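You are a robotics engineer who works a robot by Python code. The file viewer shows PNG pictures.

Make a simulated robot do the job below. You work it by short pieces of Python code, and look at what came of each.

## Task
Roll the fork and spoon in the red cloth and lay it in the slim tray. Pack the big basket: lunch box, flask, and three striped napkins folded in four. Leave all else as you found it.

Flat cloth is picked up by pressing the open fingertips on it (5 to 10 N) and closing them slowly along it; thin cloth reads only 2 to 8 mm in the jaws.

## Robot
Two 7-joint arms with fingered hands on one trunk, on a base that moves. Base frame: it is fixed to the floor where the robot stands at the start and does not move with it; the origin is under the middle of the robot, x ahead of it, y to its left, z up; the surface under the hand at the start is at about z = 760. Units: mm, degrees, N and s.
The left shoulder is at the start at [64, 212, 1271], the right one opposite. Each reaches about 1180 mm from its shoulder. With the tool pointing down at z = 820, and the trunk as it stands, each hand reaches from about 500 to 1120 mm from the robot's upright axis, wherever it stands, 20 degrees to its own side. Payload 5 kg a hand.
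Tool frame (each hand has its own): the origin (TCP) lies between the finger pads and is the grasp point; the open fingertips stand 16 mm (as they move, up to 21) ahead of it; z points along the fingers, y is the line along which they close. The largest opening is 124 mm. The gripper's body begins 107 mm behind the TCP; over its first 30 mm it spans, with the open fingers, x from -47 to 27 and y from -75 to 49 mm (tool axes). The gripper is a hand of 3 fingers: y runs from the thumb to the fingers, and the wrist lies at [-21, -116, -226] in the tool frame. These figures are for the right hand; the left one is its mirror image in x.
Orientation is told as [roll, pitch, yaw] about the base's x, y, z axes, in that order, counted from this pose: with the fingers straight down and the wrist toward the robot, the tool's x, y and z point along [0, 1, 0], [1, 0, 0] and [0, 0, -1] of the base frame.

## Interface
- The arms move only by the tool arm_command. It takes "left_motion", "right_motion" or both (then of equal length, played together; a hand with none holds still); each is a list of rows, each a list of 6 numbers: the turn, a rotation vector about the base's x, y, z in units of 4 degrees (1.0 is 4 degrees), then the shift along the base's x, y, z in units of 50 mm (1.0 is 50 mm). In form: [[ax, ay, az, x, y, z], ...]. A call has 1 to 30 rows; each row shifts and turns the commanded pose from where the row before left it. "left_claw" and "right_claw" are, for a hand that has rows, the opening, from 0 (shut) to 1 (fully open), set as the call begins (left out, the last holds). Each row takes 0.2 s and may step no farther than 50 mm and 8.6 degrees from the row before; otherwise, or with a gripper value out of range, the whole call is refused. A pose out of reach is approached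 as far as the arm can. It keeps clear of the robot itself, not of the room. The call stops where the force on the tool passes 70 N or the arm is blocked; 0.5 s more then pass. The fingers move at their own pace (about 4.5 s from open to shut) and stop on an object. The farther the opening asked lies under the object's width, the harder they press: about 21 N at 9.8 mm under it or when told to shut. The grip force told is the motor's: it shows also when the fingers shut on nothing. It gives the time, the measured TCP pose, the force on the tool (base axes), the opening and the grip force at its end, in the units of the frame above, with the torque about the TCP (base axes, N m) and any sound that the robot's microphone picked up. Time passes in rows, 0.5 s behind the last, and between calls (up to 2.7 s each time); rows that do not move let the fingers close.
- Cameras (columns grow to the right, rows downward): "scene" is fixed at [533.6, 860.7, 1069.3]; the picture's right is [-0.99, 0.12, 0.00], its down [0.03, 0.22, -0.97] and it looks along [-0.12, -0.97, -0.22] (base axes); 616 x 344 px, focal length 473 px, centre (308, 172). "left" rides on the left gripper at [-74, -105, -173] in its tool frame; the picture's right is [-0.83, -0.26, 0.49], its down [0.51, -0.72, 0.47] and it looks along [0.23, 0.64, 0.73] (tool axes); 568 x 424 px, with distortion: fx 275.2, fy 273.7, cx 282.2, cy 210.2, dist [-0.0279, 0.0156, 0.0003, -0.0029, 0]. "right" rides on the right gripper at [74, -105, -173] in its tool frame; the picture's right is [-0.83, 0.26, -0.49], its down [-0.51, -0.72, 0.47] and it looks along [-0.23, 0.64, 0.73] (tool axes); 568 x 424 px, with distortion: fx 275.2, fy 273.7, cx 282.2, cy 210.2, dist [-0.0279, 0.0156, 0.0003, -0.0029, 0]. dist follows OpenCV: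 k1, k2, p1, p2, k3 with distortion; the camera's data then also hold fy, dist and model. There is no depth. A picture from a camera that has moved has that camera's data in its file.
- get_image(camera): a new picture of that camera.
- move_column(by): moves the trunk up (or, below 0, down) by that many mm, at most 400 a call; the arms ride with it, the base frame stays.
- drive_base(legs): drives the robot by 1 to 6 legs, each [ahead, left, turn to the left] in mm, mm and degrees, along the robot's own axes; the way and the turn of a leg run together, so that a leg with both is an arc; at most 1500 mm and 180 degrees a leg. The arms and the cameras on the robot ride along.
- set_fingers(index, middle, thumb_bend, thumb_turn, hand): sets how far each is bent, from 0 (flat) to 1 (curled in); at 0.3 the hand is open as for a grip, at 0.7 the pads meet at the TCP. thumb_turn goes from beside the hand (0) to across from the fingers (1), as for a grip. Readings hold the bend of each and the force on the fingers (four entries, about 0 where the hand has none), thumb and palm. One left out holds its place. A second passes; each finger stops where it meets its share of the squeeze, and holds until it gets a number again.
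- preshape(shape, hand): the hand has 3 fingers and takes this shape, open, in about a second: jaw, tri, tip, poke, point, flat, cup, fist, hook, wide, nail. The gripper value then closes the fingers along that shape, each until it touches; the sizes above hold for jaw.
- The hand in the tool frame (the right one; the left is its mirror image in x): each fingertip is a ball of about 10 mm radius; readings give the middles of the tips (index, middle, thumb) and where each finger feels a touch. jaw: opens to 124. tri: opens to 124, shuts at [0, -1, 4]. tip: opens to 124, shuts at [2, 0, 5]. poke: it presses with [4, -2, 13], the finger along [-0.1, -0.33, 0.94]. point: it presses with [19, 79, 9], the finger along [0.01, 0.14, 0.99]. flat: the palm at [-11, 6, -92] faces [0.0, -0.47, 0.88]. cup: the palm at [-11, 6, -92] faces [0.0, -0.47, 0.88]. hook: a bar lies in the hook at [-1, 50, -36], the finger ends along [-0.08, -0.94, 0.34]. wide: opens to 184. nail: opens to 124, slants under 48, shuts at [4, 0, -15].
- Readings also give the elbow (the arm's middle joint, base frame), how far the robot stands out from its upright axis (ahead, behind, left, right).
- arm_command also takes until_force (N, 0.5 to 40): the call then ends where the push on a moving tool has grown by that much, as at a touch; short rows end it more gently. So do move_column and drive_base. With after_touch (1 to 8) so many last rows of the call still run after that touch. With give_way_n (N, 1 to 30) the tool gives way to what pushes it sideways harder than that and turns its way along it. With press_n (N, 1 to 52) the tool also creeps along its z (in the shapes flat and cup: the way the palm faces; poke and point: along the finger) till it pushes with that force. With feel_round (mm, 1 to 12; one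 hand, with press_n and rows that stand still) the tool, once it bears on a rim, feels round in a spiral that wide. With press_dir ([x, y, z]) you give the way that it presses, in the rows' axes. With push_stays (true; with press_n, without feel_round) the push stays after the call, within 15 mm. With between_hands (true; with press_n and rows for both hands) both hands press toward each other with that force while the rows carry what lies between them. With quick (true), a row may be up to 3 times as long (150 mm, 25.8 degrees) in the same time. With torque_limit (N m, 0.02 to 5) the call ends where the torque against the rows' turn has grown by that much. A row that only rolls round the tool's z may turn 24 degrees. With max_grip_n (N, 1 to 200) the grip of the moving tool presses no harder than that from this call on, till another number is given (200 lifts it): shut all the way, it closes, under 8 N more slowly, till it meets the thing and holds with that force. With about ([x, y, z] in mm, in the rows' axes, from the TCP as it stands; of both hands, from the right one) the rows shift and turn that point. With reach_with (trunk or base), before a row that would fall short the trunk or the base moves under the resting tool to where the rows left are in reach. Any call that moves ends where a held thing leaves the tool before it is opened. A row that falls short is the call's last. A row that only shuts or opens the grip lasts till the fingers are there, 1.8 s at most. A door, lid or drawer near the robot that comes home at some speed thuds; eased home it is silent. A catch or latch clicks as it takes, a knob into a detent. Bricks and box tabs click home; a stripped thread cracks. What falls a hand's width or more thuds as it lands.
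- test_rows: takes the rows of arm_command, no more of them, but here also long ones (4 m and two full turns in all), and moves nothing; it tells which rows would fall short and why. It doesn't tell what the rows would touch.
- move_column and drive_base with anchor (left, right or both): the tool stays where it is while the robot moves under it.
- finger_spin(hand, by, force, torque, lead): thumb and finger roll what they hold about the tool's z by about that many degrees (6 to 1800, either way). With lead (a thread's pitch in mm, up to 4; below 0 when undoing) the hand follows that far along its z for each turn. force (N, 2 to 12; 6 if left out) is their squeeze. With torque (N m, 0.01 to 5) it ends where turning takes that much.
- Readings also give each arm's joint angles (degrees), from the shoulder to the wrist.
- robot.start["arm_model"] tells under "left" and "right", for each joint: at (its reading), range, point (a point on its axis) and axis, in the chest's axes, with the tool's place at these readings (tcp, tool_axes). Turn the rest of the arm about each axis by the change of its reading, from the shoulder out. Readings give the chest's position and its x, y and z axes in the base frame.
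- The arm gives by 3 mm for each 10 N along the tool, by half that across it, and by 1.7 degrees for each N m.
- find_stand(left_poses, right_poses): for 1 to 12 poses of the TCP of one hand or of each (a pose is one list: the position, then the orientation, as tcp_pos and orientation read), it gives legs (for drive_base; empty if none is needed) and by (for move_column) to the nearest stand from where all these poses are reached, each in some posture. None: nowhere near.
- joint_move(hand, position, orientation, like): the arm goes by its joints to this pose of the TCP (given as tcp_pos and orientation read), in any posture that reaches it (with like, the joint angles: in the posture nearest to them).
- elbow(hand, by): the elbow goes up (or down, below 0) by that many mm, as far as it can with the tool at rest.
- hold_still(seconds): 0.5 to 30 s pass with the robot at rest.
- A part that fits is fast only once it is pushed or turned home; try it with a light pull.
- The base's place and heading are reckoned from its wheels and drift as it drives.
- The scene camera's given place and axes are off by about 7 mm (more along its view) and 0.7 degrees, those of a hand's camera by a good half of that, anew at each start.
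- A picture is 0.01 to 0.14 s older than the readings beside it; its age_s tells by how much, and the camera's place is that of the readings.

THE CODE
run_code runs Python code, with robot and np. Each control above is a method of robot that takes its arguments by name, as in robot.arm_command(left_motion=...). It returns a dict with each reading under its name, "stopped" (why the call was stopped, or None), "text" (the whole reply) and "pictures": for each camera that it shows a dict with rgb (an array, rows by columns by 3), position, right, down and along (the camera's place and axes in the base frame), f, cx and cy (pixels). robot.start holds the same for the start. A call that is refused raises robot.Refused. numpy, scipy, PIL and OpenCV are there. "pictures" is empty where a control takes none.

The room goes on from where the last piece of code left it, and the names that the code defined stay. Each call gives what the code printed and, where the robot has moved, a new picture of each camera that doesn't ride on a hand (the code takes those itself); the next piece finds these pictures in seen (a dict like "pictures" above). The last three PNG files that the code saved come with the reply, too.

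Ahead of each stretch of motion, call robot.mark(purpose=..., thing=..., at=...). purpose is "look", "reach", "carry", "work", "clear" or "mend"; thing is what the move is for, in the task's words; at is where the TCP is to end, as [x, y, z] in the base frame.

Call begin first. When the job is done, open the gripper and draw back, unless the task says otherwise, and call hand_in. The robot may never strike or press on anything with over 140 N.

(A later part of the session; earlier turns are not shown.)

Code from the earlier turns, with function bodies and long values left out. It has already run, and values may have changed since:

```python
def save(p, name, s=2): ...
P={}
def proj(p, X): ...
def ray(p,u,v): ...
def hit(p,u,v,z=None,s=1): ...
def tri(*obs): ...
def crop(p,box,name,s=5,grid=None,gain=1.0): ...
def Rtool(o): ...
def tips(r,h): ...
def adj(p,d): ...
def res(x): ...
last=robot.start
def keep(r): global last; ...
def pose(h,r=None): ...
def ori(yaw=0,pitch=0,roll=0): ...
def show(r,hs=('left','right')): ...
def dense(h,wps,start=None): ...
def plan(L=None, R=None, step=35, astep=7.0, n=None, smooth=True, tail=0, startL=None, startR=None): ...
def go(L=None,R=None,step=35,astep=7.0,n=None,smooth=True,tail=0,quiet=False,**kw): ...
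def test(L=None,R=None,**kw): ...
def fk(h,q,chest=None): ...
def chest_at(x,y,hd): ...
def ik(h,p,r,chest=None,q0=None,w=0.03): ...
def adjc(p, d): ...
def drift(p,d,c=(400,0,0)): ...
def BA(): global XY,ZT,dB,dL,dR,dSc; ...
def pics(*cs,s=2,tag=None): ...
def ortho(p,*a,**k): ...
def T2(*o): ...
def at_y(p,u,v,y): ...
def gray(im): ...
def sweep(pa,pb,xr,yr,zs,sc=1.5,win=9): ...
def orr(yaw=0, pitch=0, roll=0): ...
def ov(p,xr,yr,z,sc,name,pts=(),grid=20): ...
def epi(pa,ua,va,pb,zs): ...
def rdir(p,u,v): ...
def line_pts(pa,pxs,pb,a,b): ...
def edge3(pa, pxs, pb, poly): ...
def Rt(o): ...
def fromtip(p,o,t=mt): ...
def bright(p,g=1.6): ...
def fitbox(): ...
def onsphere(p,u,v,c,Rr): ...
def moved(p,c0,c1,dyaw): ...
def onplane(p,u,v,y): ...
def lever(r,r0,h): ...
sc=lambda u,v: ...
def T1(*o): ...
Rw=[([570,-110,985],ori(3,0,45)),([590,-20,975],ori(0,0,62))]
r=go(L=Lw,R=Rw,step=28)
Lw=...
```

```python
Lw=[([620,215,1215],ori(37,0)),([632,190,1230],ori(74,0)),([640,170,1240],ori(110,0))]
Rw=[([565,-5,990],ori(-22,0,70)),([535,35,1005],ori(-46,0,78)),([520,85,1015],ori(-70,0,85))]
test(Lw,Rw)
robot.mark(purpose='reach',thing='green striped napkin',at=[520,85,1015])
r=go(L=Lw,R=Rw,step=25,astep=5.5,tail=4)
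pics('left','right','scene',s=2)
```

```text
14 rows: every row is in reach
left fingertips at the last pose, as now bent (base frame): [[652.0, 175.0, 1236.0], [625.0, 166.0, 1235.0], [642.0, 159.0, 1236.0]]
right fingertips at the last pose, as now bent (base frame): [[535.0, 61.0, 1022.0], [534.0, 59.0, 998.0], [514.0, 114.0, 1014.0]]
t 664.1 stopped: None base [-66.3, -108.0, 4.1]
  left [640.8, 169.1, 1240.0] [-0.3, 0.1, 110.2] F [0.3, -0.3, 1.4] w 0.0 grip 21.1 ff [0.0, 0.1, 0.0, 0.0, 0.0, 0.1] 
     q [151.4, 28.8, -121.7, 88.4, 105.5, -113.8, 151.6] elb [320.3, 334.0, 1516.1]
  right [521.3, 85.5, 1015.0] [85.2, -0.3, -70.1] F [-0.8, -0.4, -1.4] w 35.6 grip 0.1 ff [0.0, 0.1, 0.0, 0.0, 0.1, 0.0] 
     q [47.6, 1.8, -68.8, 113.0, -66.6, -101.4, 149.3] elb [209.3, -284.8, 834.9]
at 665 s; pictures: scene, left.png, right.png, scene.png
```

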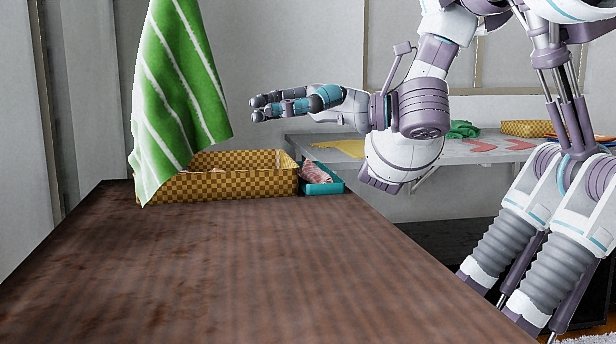

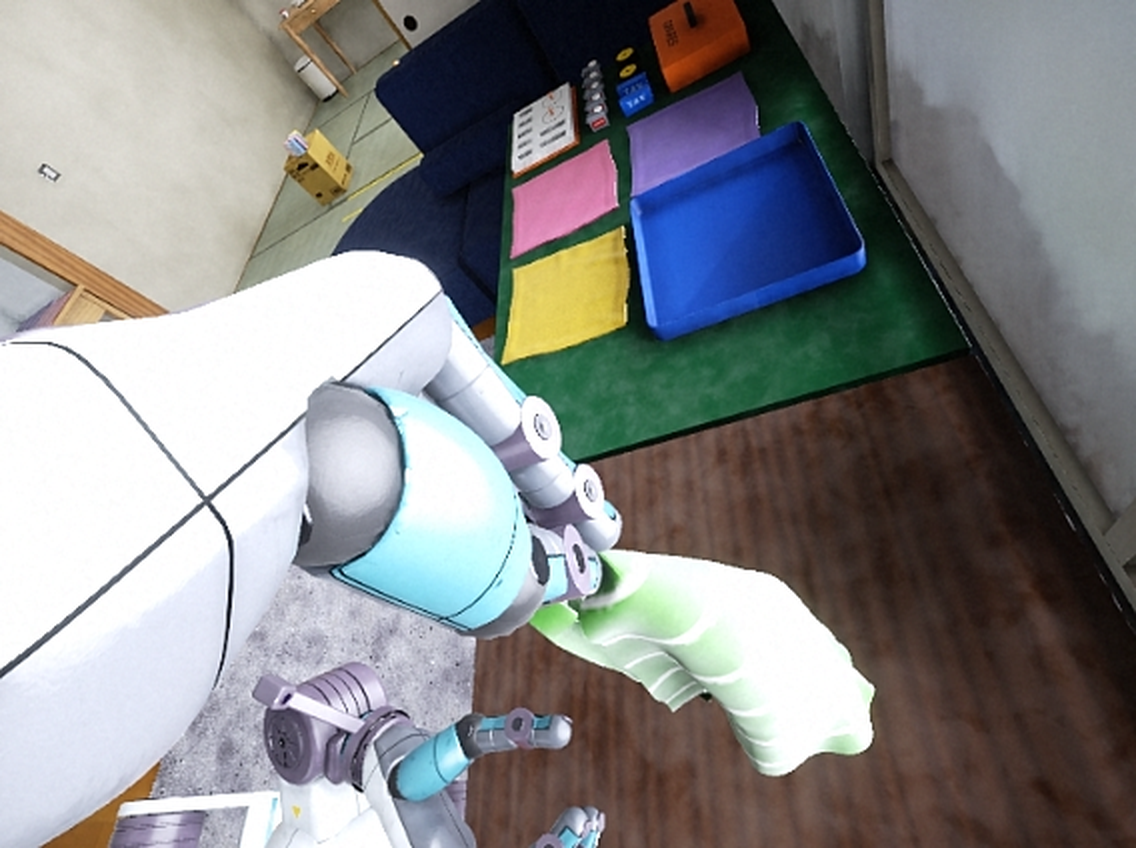

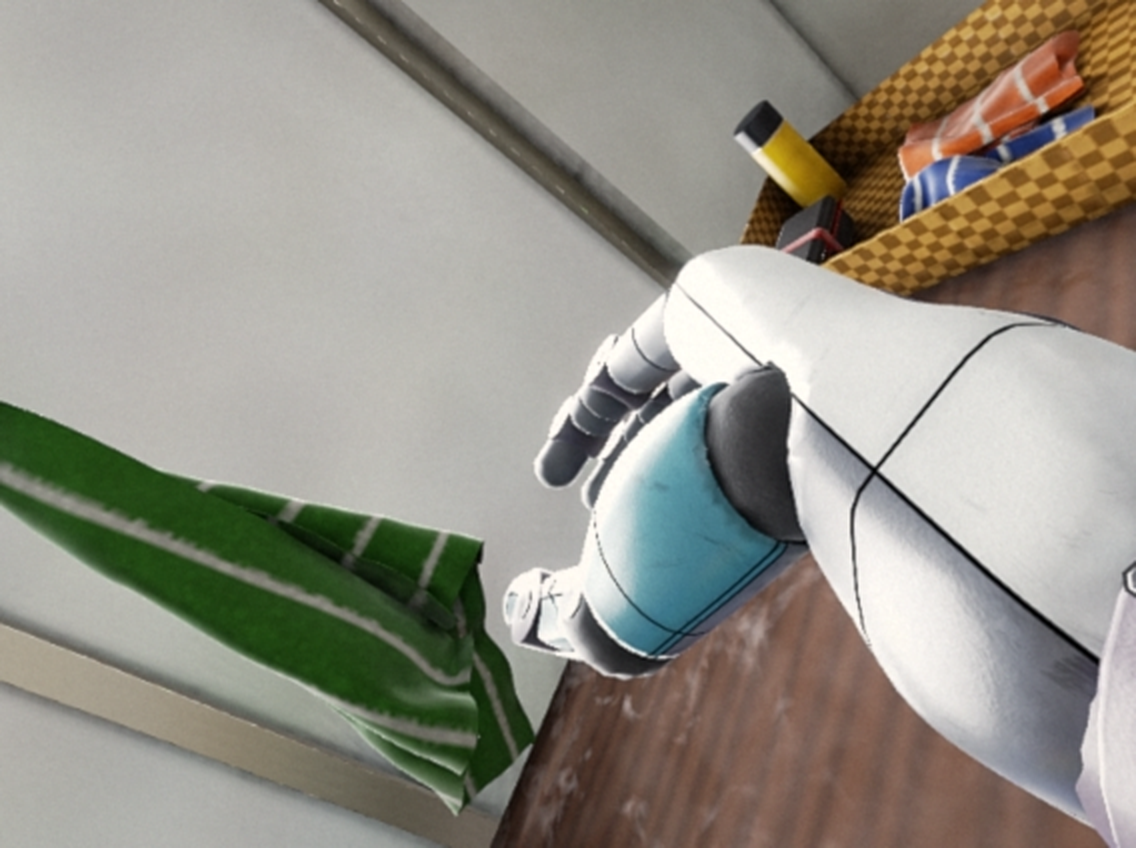

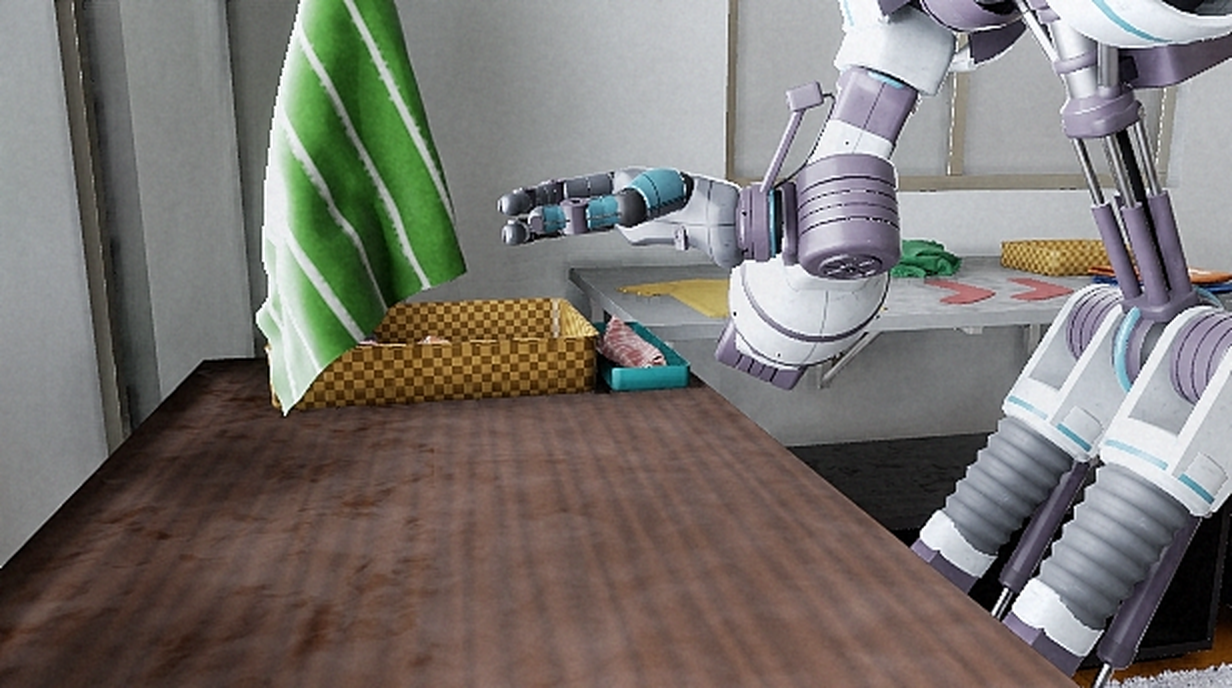

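```python
r=keep(robot.elbow(hand='right',by=150)); show(r,['right'])
pics('left','right','scene',s=0)
crop(P['right'],(80,225,290,415),'b.png',5,10,1.9)
crop(P['left'],(255,265,455,400),'a.png',5,10,0.6)
crop(P['scene'],(160,40,300,180),'c.png',6,10,1.2)
```

```text
t 669.0 stopped: None base [-66.3, -108.0, 4.1]
  right [521.2, 85.8, 1015.0] [85.4, -0.3, -70.1] F [-0.9, 0.2, -1.1] w 35.6 grip 0.1 ff [0.0, 0.0, 0.1, 0.0, 0.1, 0.0] 
     q [61.7, 5.6, -80.7, 112.9, -54.9, -115.0, 157.5] elb [306.1, -307.8, 893.0]
at 669 s; pictures: scene, b.png, a.png, c.png
```

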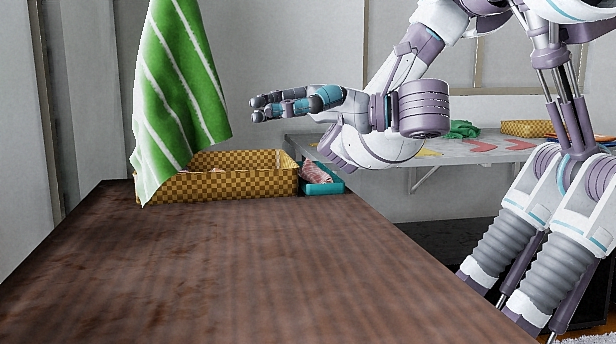

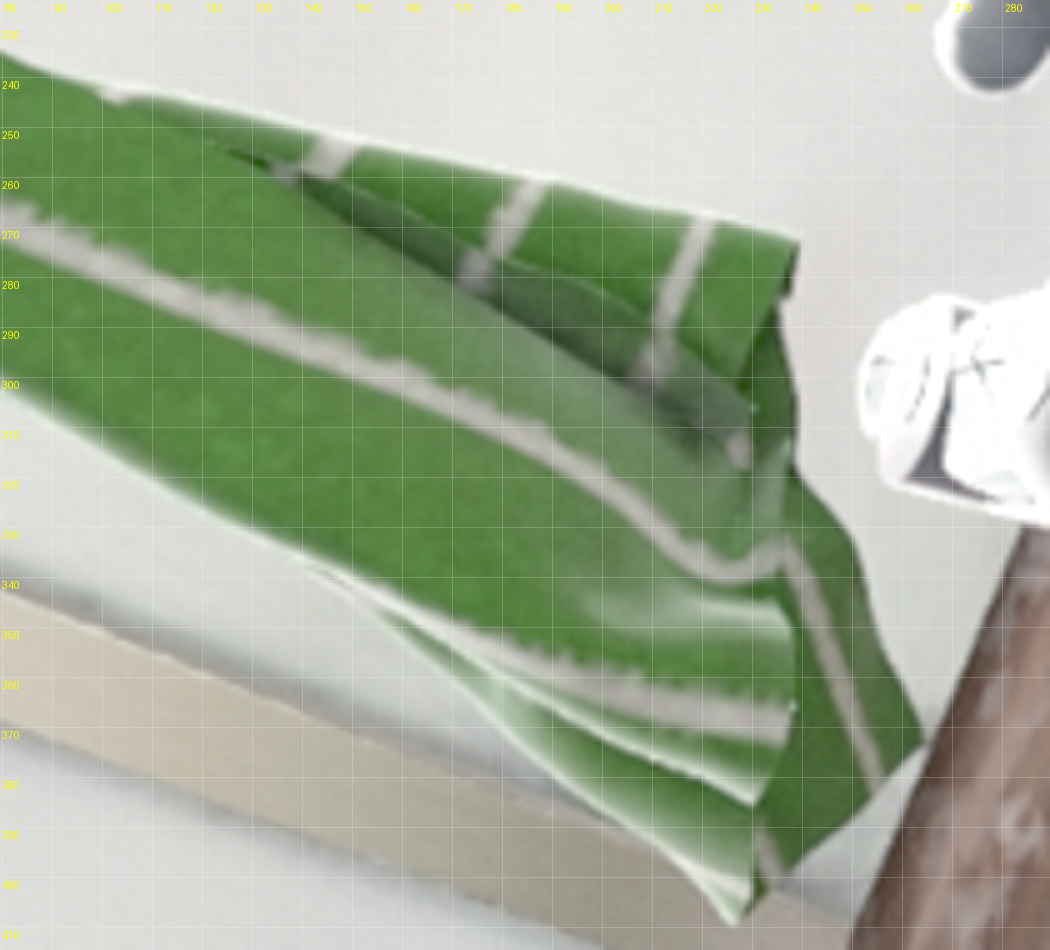

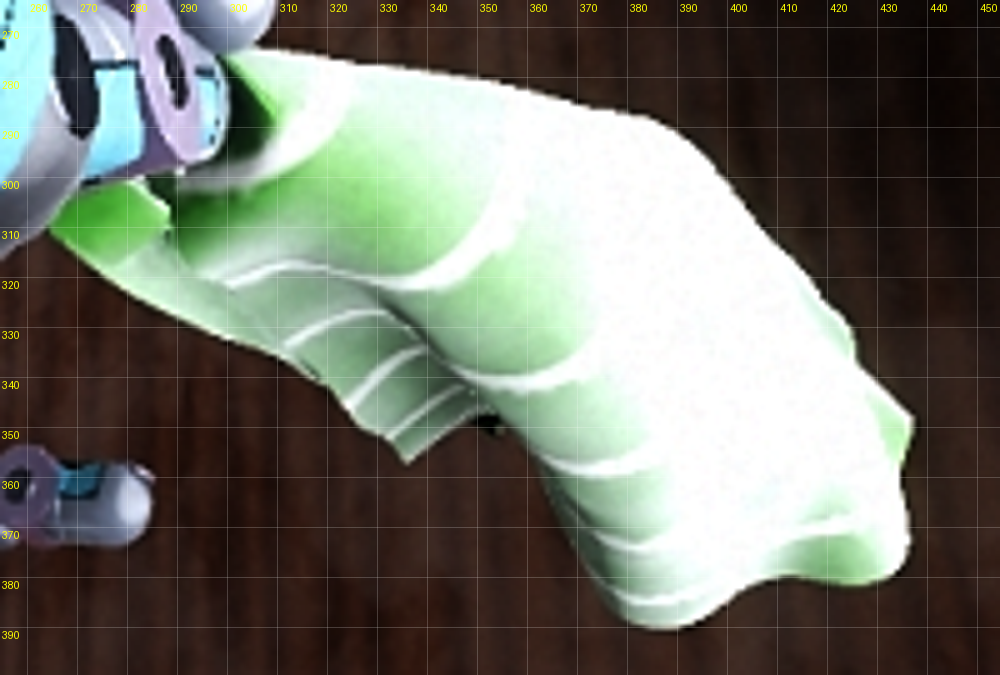

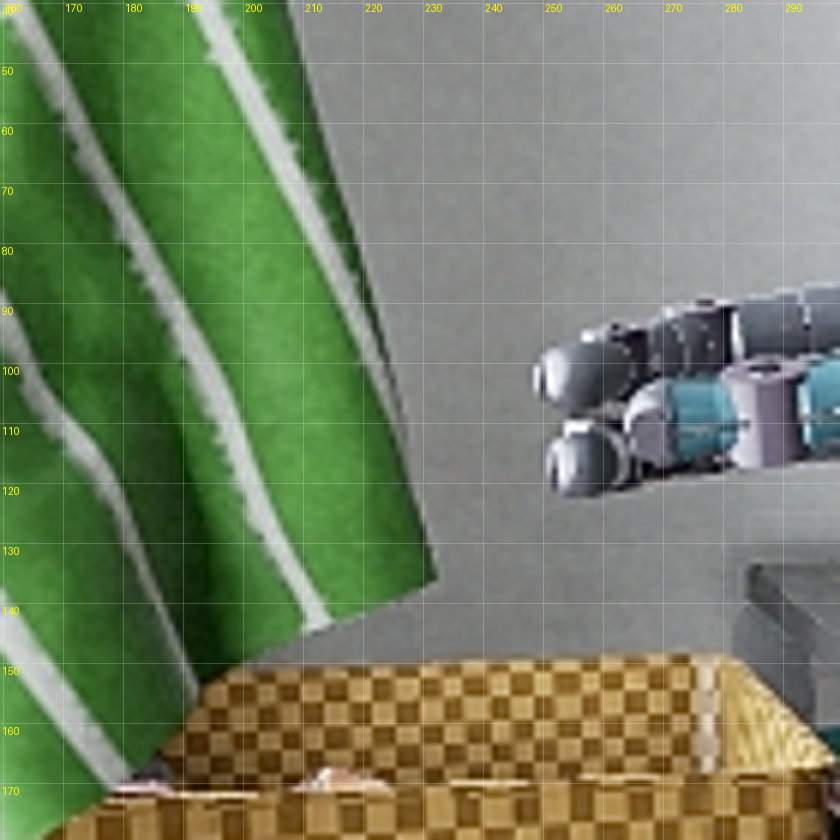

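```python
A,B=P['right'],P['left']
for nm,a,b in [('B',(239.5,272.5),(336,357)),('s7',(221,268),(331.5,351.5)),('s6',(186,260.5),(324.5,345)),('s5',(148,252),(312,333.5)),('edge in',(227,301),(351,346)),('D tip',(237,313),(353,350))]:
    print(nm,T1((A,*a),(B,*b)))
print('scene pt',T1((P['scene'],232.5,136),(A,238,350)),T1((P['scene'],232.5,136),(A,238,366)),T1((P['scene'],232.5,136),(A,238,345)))
t=test([([640,190,1330],ori(118,0))],[([560,110,1100],ori(-60,0,85)),([600,140,1110],ori(-60,0,85))])
```

```text
B (array([ 604.6,  109.7, 1018.8]), array([11.7, 11.7]))
s7 (array([ 605.9,  114.9, 1037.6]), array([11.7, 11.7]))
s6 (array([ 610.2,  122.1, 1070.2]), array([9.2, 9.2]))
s5 (array([ 609.6,  131.3, 1103.9]), array([8.6, 8.6]))
edge in (array([ 624.4,  131.5, 1009.7]), array([3.8, 3.8]))
D tip (array([622.1, 132.6, 993.9]), array([1., 1.]))
scene pt (array([576.9, 160.2, 986.3]), array([6., 6.])) (array([575.1, 170.7, 984.2]), array([2.3, 2.3])) (array([577.4, 156.8, 987. ]), array([7.2, 7.2]))
Traceback (most recent call last):
  File "code251", line 5, in <module>
    t=test([([640,190,1330],ori(118,0))],[([560,110,1100],ori(-60,0,85)),([600,140,1110],ori(-60,0,85))])
  File "code5", line 58, in test
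    m=plan(L,R,step=49,astep=8.4,**kw)
  File "code5", line 40, in plan
    X=PchipInterpolator(T,ps,axis=0)(t) if (smooth and m>1) else np.stack([np.interp(t,T,ps[:,k]) for k in range(3)],1)
                                                                           ~~~~~~~~~^^^^^^^^^^^^^
ValueError: fp and xp are not of the same length.
at 669 s; pictures: none, as the robot has not moved
```

```python
pics('left','right','scene',s=0)
A,B=P['right'],P['left']
tp=tips(last if isinstance(last,dict) else r,'right'); print(tp.round())
for q in tp: print(np.round(proj(B,q),1),np.round(proj(P['scene'],q),1),np.round(proj(A,q),1))
crop(P['right'],(130,225,310,415),'b.png',5,10,1.7)
crop(P['left'],(230,290,400,424),'a.png',6,10,0.8)
```

```text
[[ 536.   61. 1022.]
 [ 535.   60.  999.]
 [ 514.  114. 1014.]]
[287.1 407.1] [256.8 102.8] [280.8 234.5]
[294.3 407.2] [258.  116.9] [303.7 246.9]
[277.7 361.8] [272.1 110.3] [270.7 301. ]
at 672 s; pictures: b.png, a.png
```

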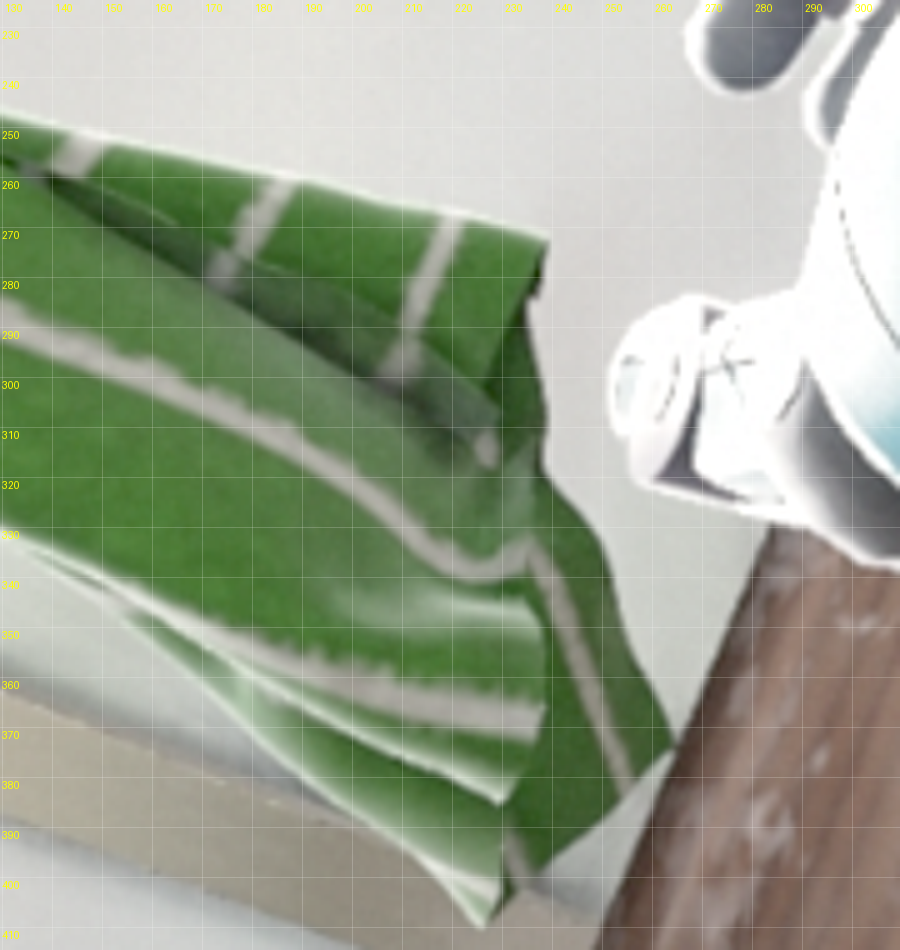

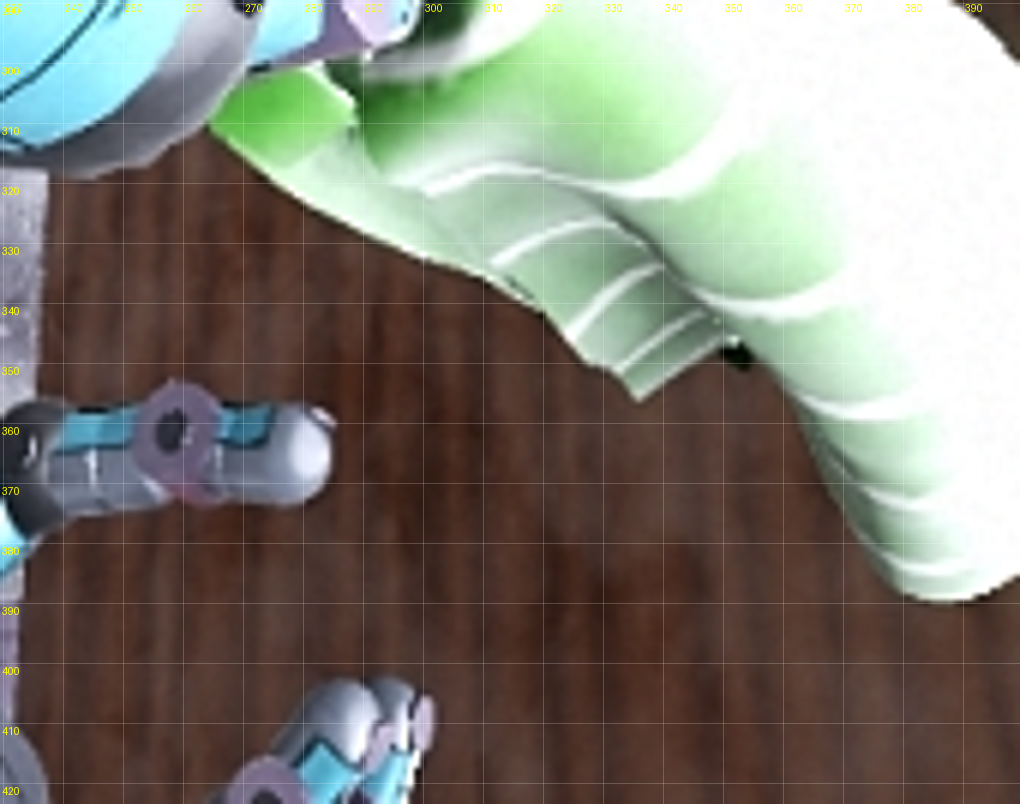

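```python
for nm,a,b in [('B',(229.5,306),(336,356.5-3.5)),('s7',(210,294),(331.5,351.5-3.5)),('s6',(177,276),(324.5,345-3.5)),('s5',(137,257),(312,333.5-3.5)),('s7 in',(208,300),(347,341-3.5)),('D tip',(237,313),(353,350-3.5)),('bulge',(239.5,272.5),(385,389-3.5))]:
    print(nm,T1((A,*a),(B,*b)))
for z in (990,1010): print(z,[hit(B,u,v-3.5,z).round() for u,v in [(336,356),(345,349),(351,345),(358,352),(366,367)]])
print([onplane for _ in ()])
print('D edge line',[ (np.round(ray(A,u,v)[1],3)) for u,v in [(150,268),(190,293),(222,316)]], A['position'])
```

```text
B (array([ 602.7,  128.8, 1010.9]), array([2.1, 2.1]))
s7 (array([ 605. ,  130.3, 1033.6]), array([0.7, 0.7]))
s6 (array([ 609.7,  132.3, 1069.2]), array([3., 3.]))
s5 (array([ 611.5,  137.1, 1109.1]), array([5.9, 5.9]))
s7 in (array([ 625. ,  139.9, 1028. ]), array([4.1, 4.1]))
D tip (array([622., 135., 994.]), array([1.1, 1.1]))
bulge (array([ 660.9,   92. , 1002. ]), array([0.2, 0.2]))
990 [array([595., 129., 990.]), array([609., 138., 990.]), array([618., 143., 990.]), array([628., 134., 990.]), array([637., 116., 990.])]
1010 [array([ 602.,  127., 1010.]), array([ 616.,  136., 1010.]), array([ 624.,  141., 1010.]), array([ 633.,  132., 1010.]), array([ 642.,  115., 1010.])]
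[]
D edge line [array([ 1.   ,  0.023, -0.018]), array([ 0.985,  0.034, -0.169]), array([ 0.954,  0.05 , -0.295])] [ 326.08833421  127.65271027 1098.46575593]
at 672 s; pictures: none, as the robot has not moved
```

```python
Lw=[([640.8,169.1,1290],ori(110.2,0)),([640.8,169.1,1320],ori(110.2,0))]
Rw=[([540,100,1072],ori(-68,0,86)),([570,109,1107],ori(-66,0,88))]
t=test(Lw,Rw)
if 'every row is in reach' in t['text']:
    robot.mark(purpose='reach',thing='green striped napkin',at=[570,109,1107])
    r=go(L=Lw,R=Rw,step=12,tail=2,right_claw=0.22)
    pics('left','right','scene',s=0)
    crop(P['right'],(130,215,330,415),'b.png',5,10,1.7)
    crop(P['left'],(250,290,420,424),'a.png',6,10,0.8)
    print(tips(r,'right').round())
```

```text
3 rows: every row is in reach
left fingertips at the last pose, as now bent (base frame): [[652.0, 175.0, 1317.0], [625.0, 166.0, 1316.0], [643.0, 161.0, 1317.0]]
right fingertips at the last pose, as now bent (base frame): [[586.0, 85.0, 1115.0], [586.0, 84.0, 1091.0], [561.0, 136.0, 1107.0]]
t 675.7 stopped: None base [-66.3, -108.0, 4.1]
  left [640.0, 169.9, 1320.1] [0.1, -0.2, 110.2] F [0.1, -0.3, 1.3] w 0.0 grip 21.2 ff [0.1, 0.0, 0.0, 0.0, 0.0, 0.0] 
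     q [159.2, 25.0, -126.8, 83.0, 110.8, -115.2, 144.6] elb [296.0, 303.9, 1569.0]
  right [569.4, 108.9, 1107.7] [87.9, 0.2, -65.9] F [-0.6, -0.5, -0.9] w 28.1 grip 0.1 ff [0.0, 0.1, 0.0, 0.0, 0.0, 0.0] 
     q [57.3, -0.4, -65.6, 113.7, -58.3, -99.9, 145.5] elb [279.0, -262.1, 877.1]
[[ 584.   89. 1115.]
 [ 584.   89. 1092.]
 [ 562.  132. 1108.]]
at 676 s; pictures: scene, b.png, a.png
```

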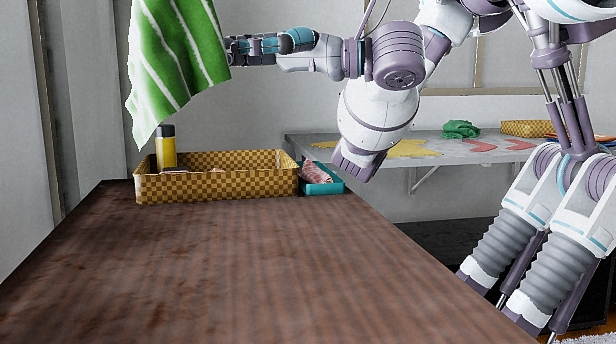

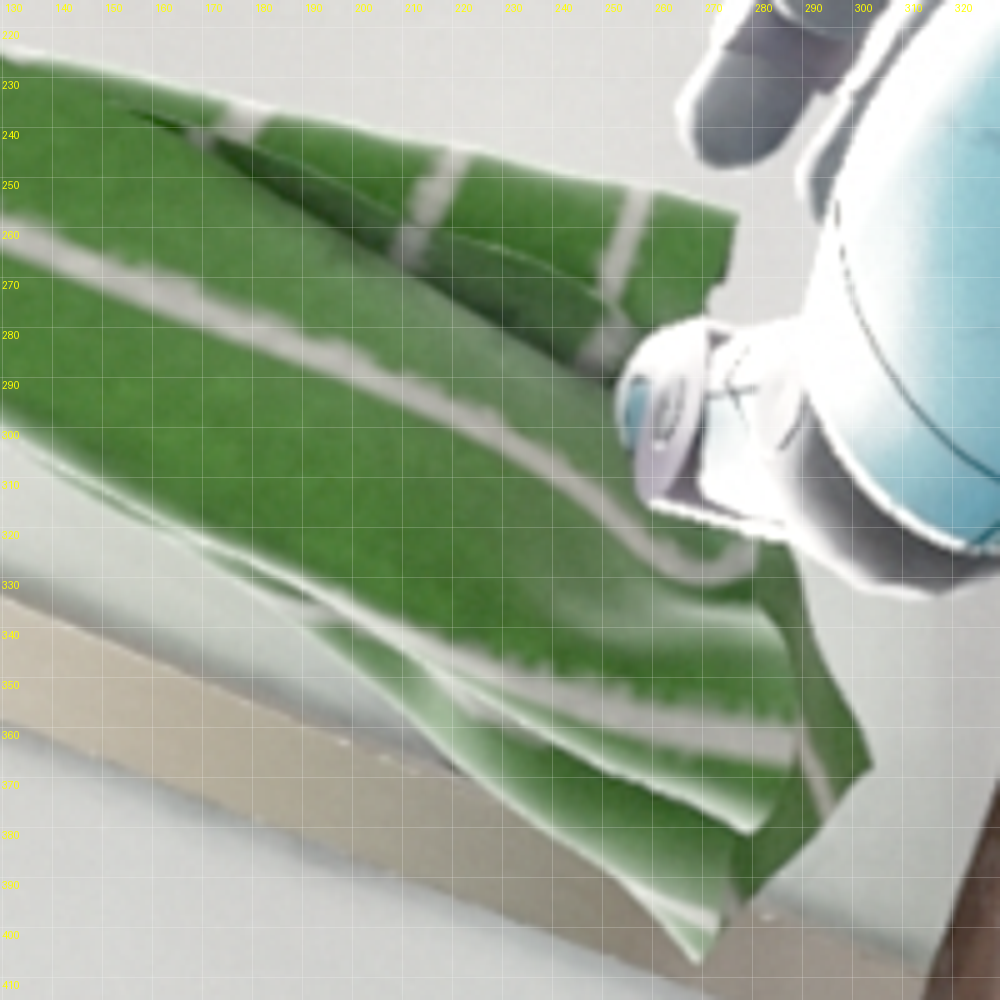

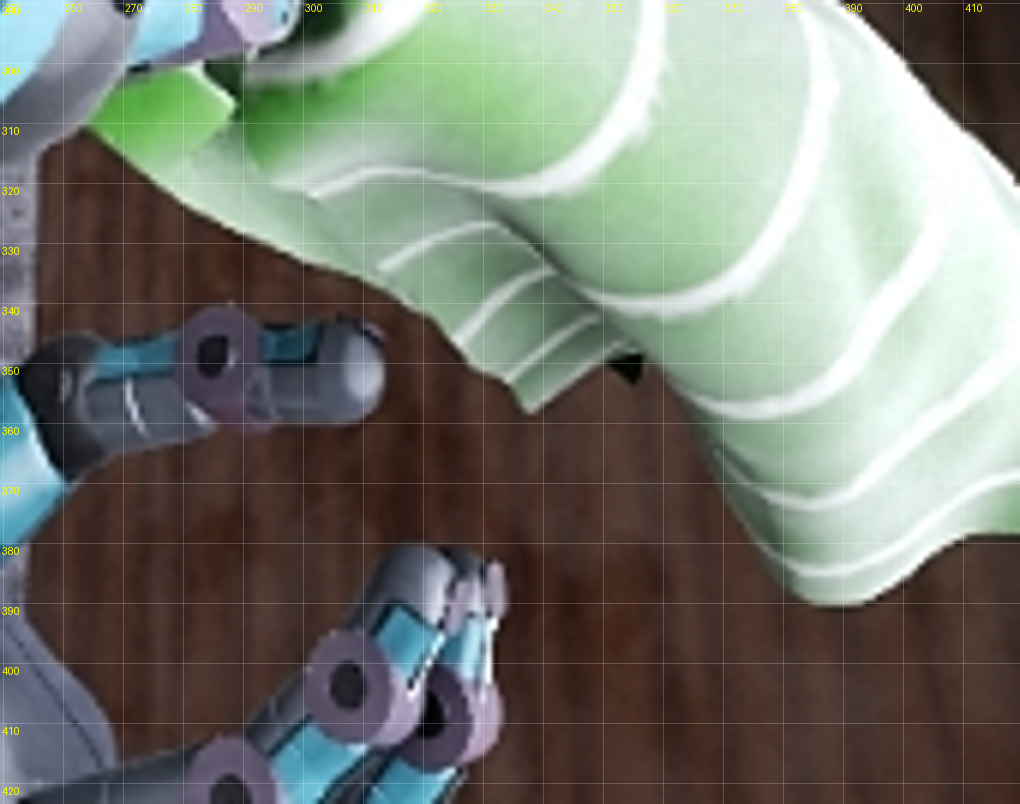

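```python
robot.mark(purpose='reach',thing='green striped napkin',at=[624,126,1108])
r=go(R=[([592,112,1108],ori(-66,0,88)),([624,126,1108],ori(-66,0,88))],step=9,tail=1)
pics('left','right','scene',s=0)
crop(P['right'],(130,195,330,395),'b.png',5,10,1.7)
crop(P['left'],(270,290,420,410),'a.png',7,10,0.9)
print(tips(r,'right').round())
```

```text
t 677.8 stopped: None base [-66.3, -108.0, 4.1]
  right [624.4, 125.9, 1107.4] [87.8, -0.3, -66.0] F [-0.9, 0.2, -0.7] w 28.1 grip 0.0 ff [0.1, 0.1, 0.1, 0.1, 0.1, 0.0] 
     q [61.7, -1.2, -64.0, 106.4, -54.0, -97.0, 148.8] elb [309.0, -254.2, 901.2]
[[ 639.  107. 1115.]
 [ 639.  106. 1092.]
 [ 617.  149. 1108.]]
at 678 s; pictures: scene, b.png, a.png
```

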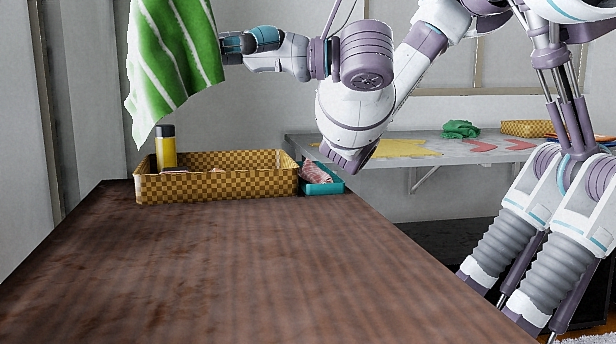

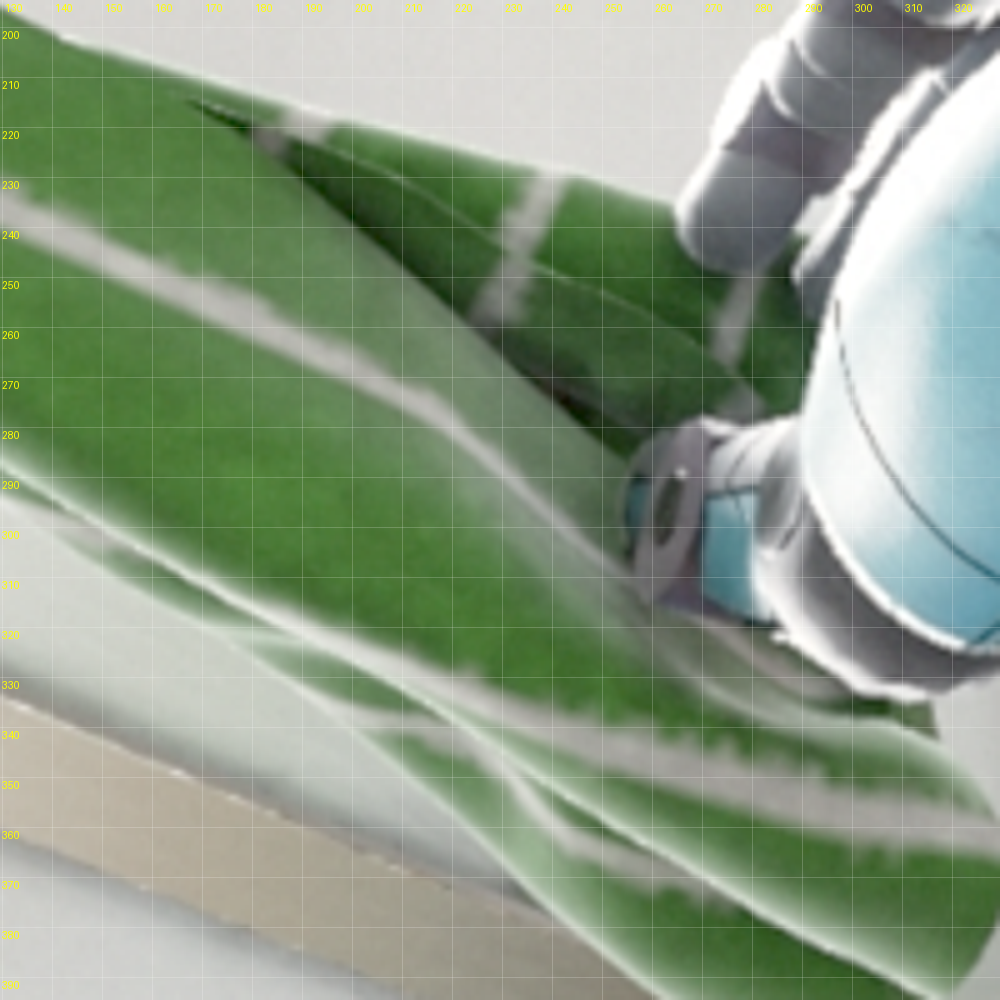

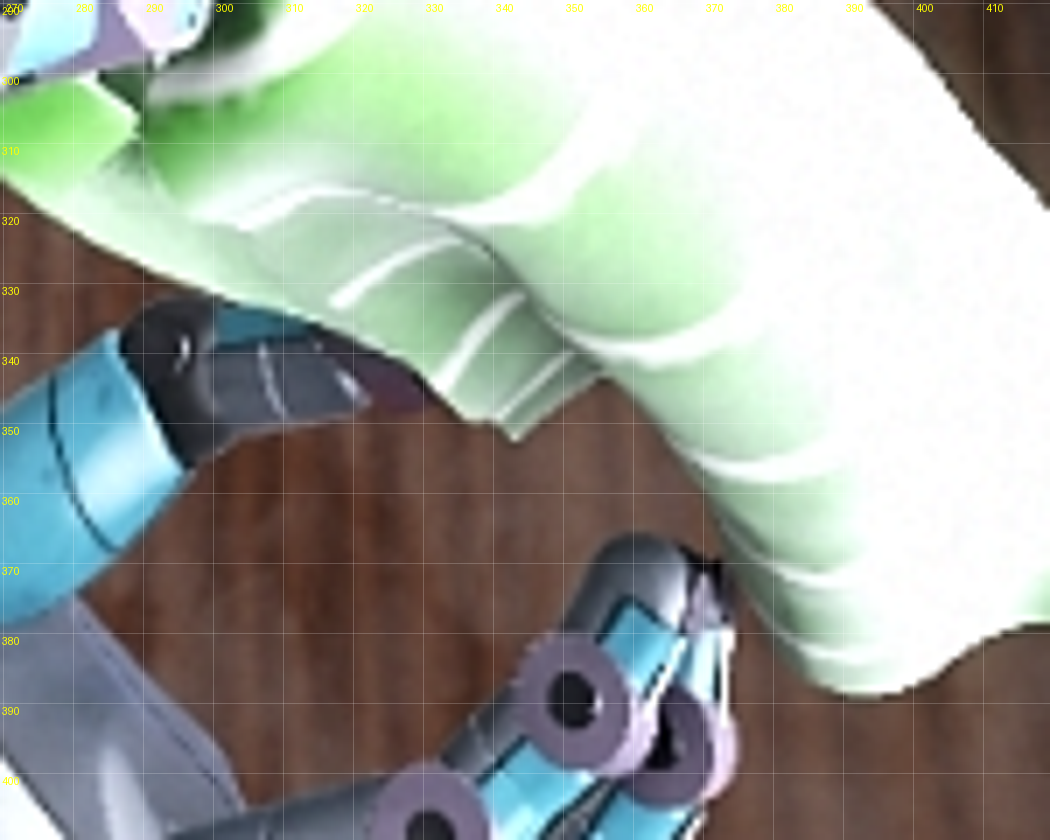

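```python
r=go(R=[([626.5,136,1108],ori(-66,0,88))],n=3,tail=4,right_claw=0)
pics('left','right','scene',s=0)
crop(P['right'],(130,195,330,395),'b.png',5,10,1.7)
crop(P['left'],(270,290,420,410),'a.png',7,10,0.9)
```

```text
t 682.4 stopped: None base [-66.3, -108.0, 4.1]
  right [626.1, 136.4, 1108.0] [88.1, 0.2, -66.0] F [-0.9, -0.2, -1.2] w 0.0 grip 20.7 ff [0.1, 0.0, 0.0, 0.0, 0.1, 0.0] 
     q [63.2, -1.7, -65.2, 104.9, -53.0, -98.1, 150.5] elb [317.2, -248.1, 908.9]
at 682 s; pictures: scene, b.png, a.png
```

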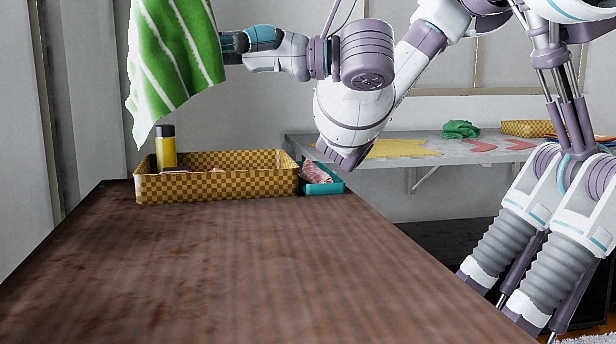

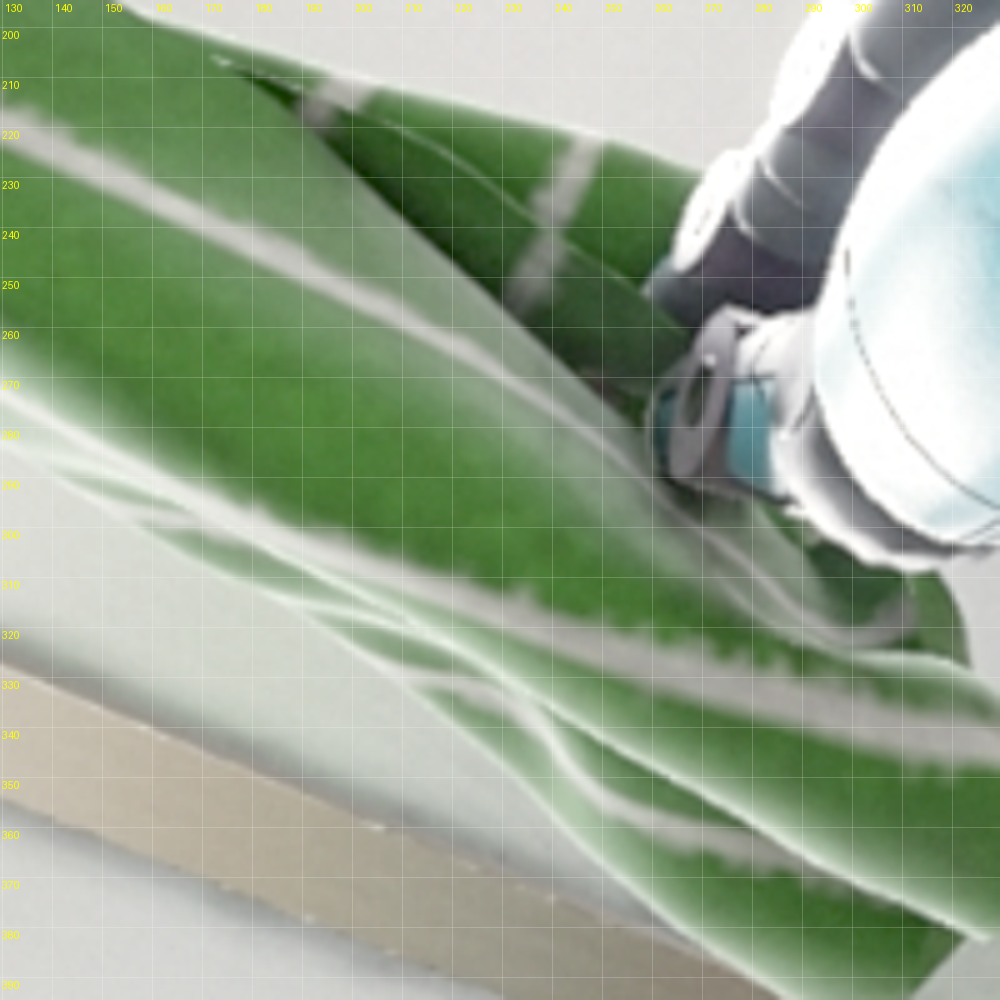

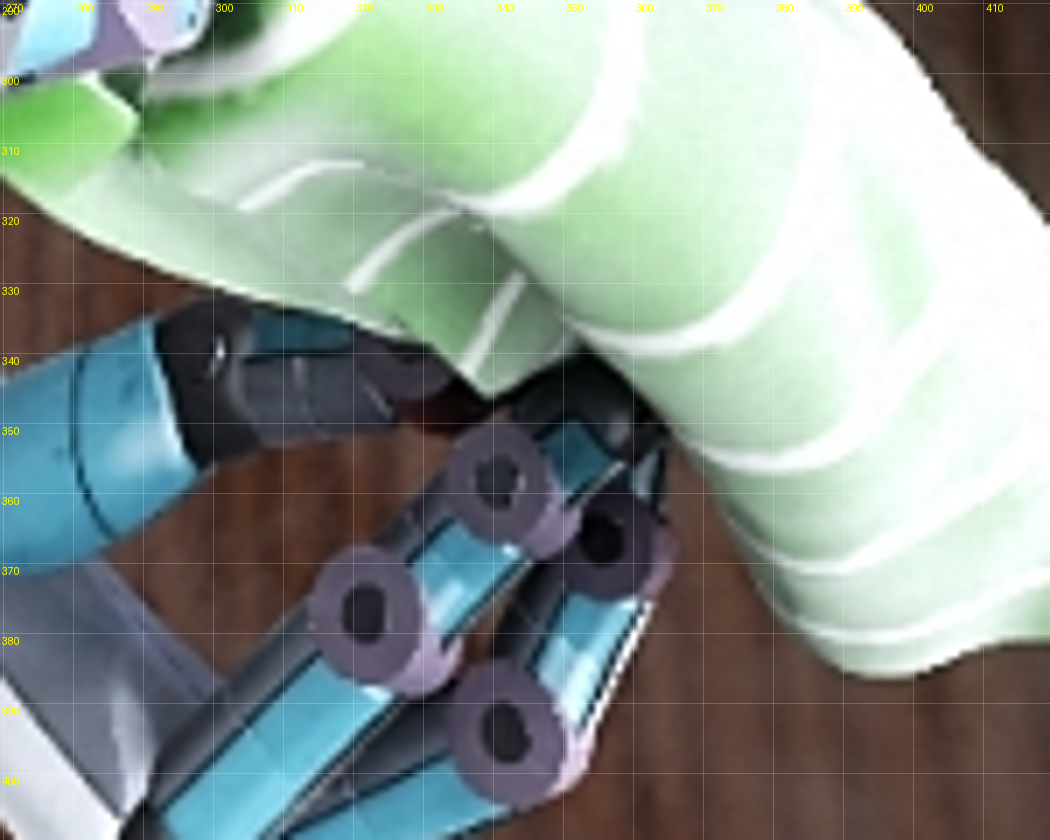

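```python
Lw=[];Rw=[]
pL0=np.array([640,170,1320.]); pL1=np.array([640,200,1065.])
d0=pose('right')[0]-pose('left')[0]
for s in (0.2,0.4,0.6,0.8,1.0):
    Rr=ori(-66+70*min(1,s*1.15),0,88*(1-s)); xr=Rr.apply([0,1,0])
    pl=pL0+(pL1-pL0)*s**1.3
    off=-xr*205+ (1-s)**2*np.array([-14,-30,0]); off*= (204 if s<1 else 210)/np.linalg.norm(off)
    Lw.append((pl,ori(110-106*min(1,s*1.15),0))); Rw.append((pl+off,Rr))
    print(pl.round(),(pl+off).round())
t=test(Lw,Rw)
if 'every row is in reach' in t['text']:
    robot.mark(purpose='work',thing='green striped napkin',at=[640,200,1065])
    r=go(L=Lw,R=Rw,step=20,astep=5,tail=2)
    pics('left','right','scene',s=2)
```

```text
[ 640.  174. 1289.] [ 581.  113. 1103.]
[ 640.  179. 1243.] [ 569.   70. 1086.]
[ 640.  185. 1189.] [ 588.   25. 1074.]
[ 640.  192. 1129.] [ 634.   -2. 1068.]
[ 640.  200. 1065.] [ 655.   -9. 1065.]
14 rows: every row is in reach
left fingertips at the last pose, as now bent (base frame): [[642.0, 187.0, 1061.0], [641.0, 216.0, 1060.0], [631.0, 200.0, 1061.0]]
right fingertips at the last pose, as now bent (base frame): [[659.0, -6.0, 1060.0], [658.0, -25.0, 1060.0], [644.0, -13.0, 1061.0]]
t 689.9 stopped: None base [-66.3, -108.0, 4.1]
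  left [640.2, 200.3, 1065.3] [0.1, -0.1, 4.1] F [0.0, -1.1, 0.5] w 0.0 grip 20.8 ff [0.0, 0.0, 0.0, 0.0, 0.0, 0.0] 
     q [138.4, 58.6, -117.3, 115.0, 64.7, -59.3, 64.9] elb [207.0, 514.0, 1369.1]
  right [654.8, -9.7, 1065.7] [0.1, -0.1, 4.0] F [-0.7, 0.9, -1.1] w 0.0 grip 21.0 ff [0.0, 0.0, 0.0, 0.0, 0.0, 0.0] 
     q [88.1, 19.7, -56.1, 108.0, 34.1, -105.2, 61.6] elb [441.0, -420.0, 1086.0]
at 691 s; pictures: scene, left.png, right.png, scene.png
```

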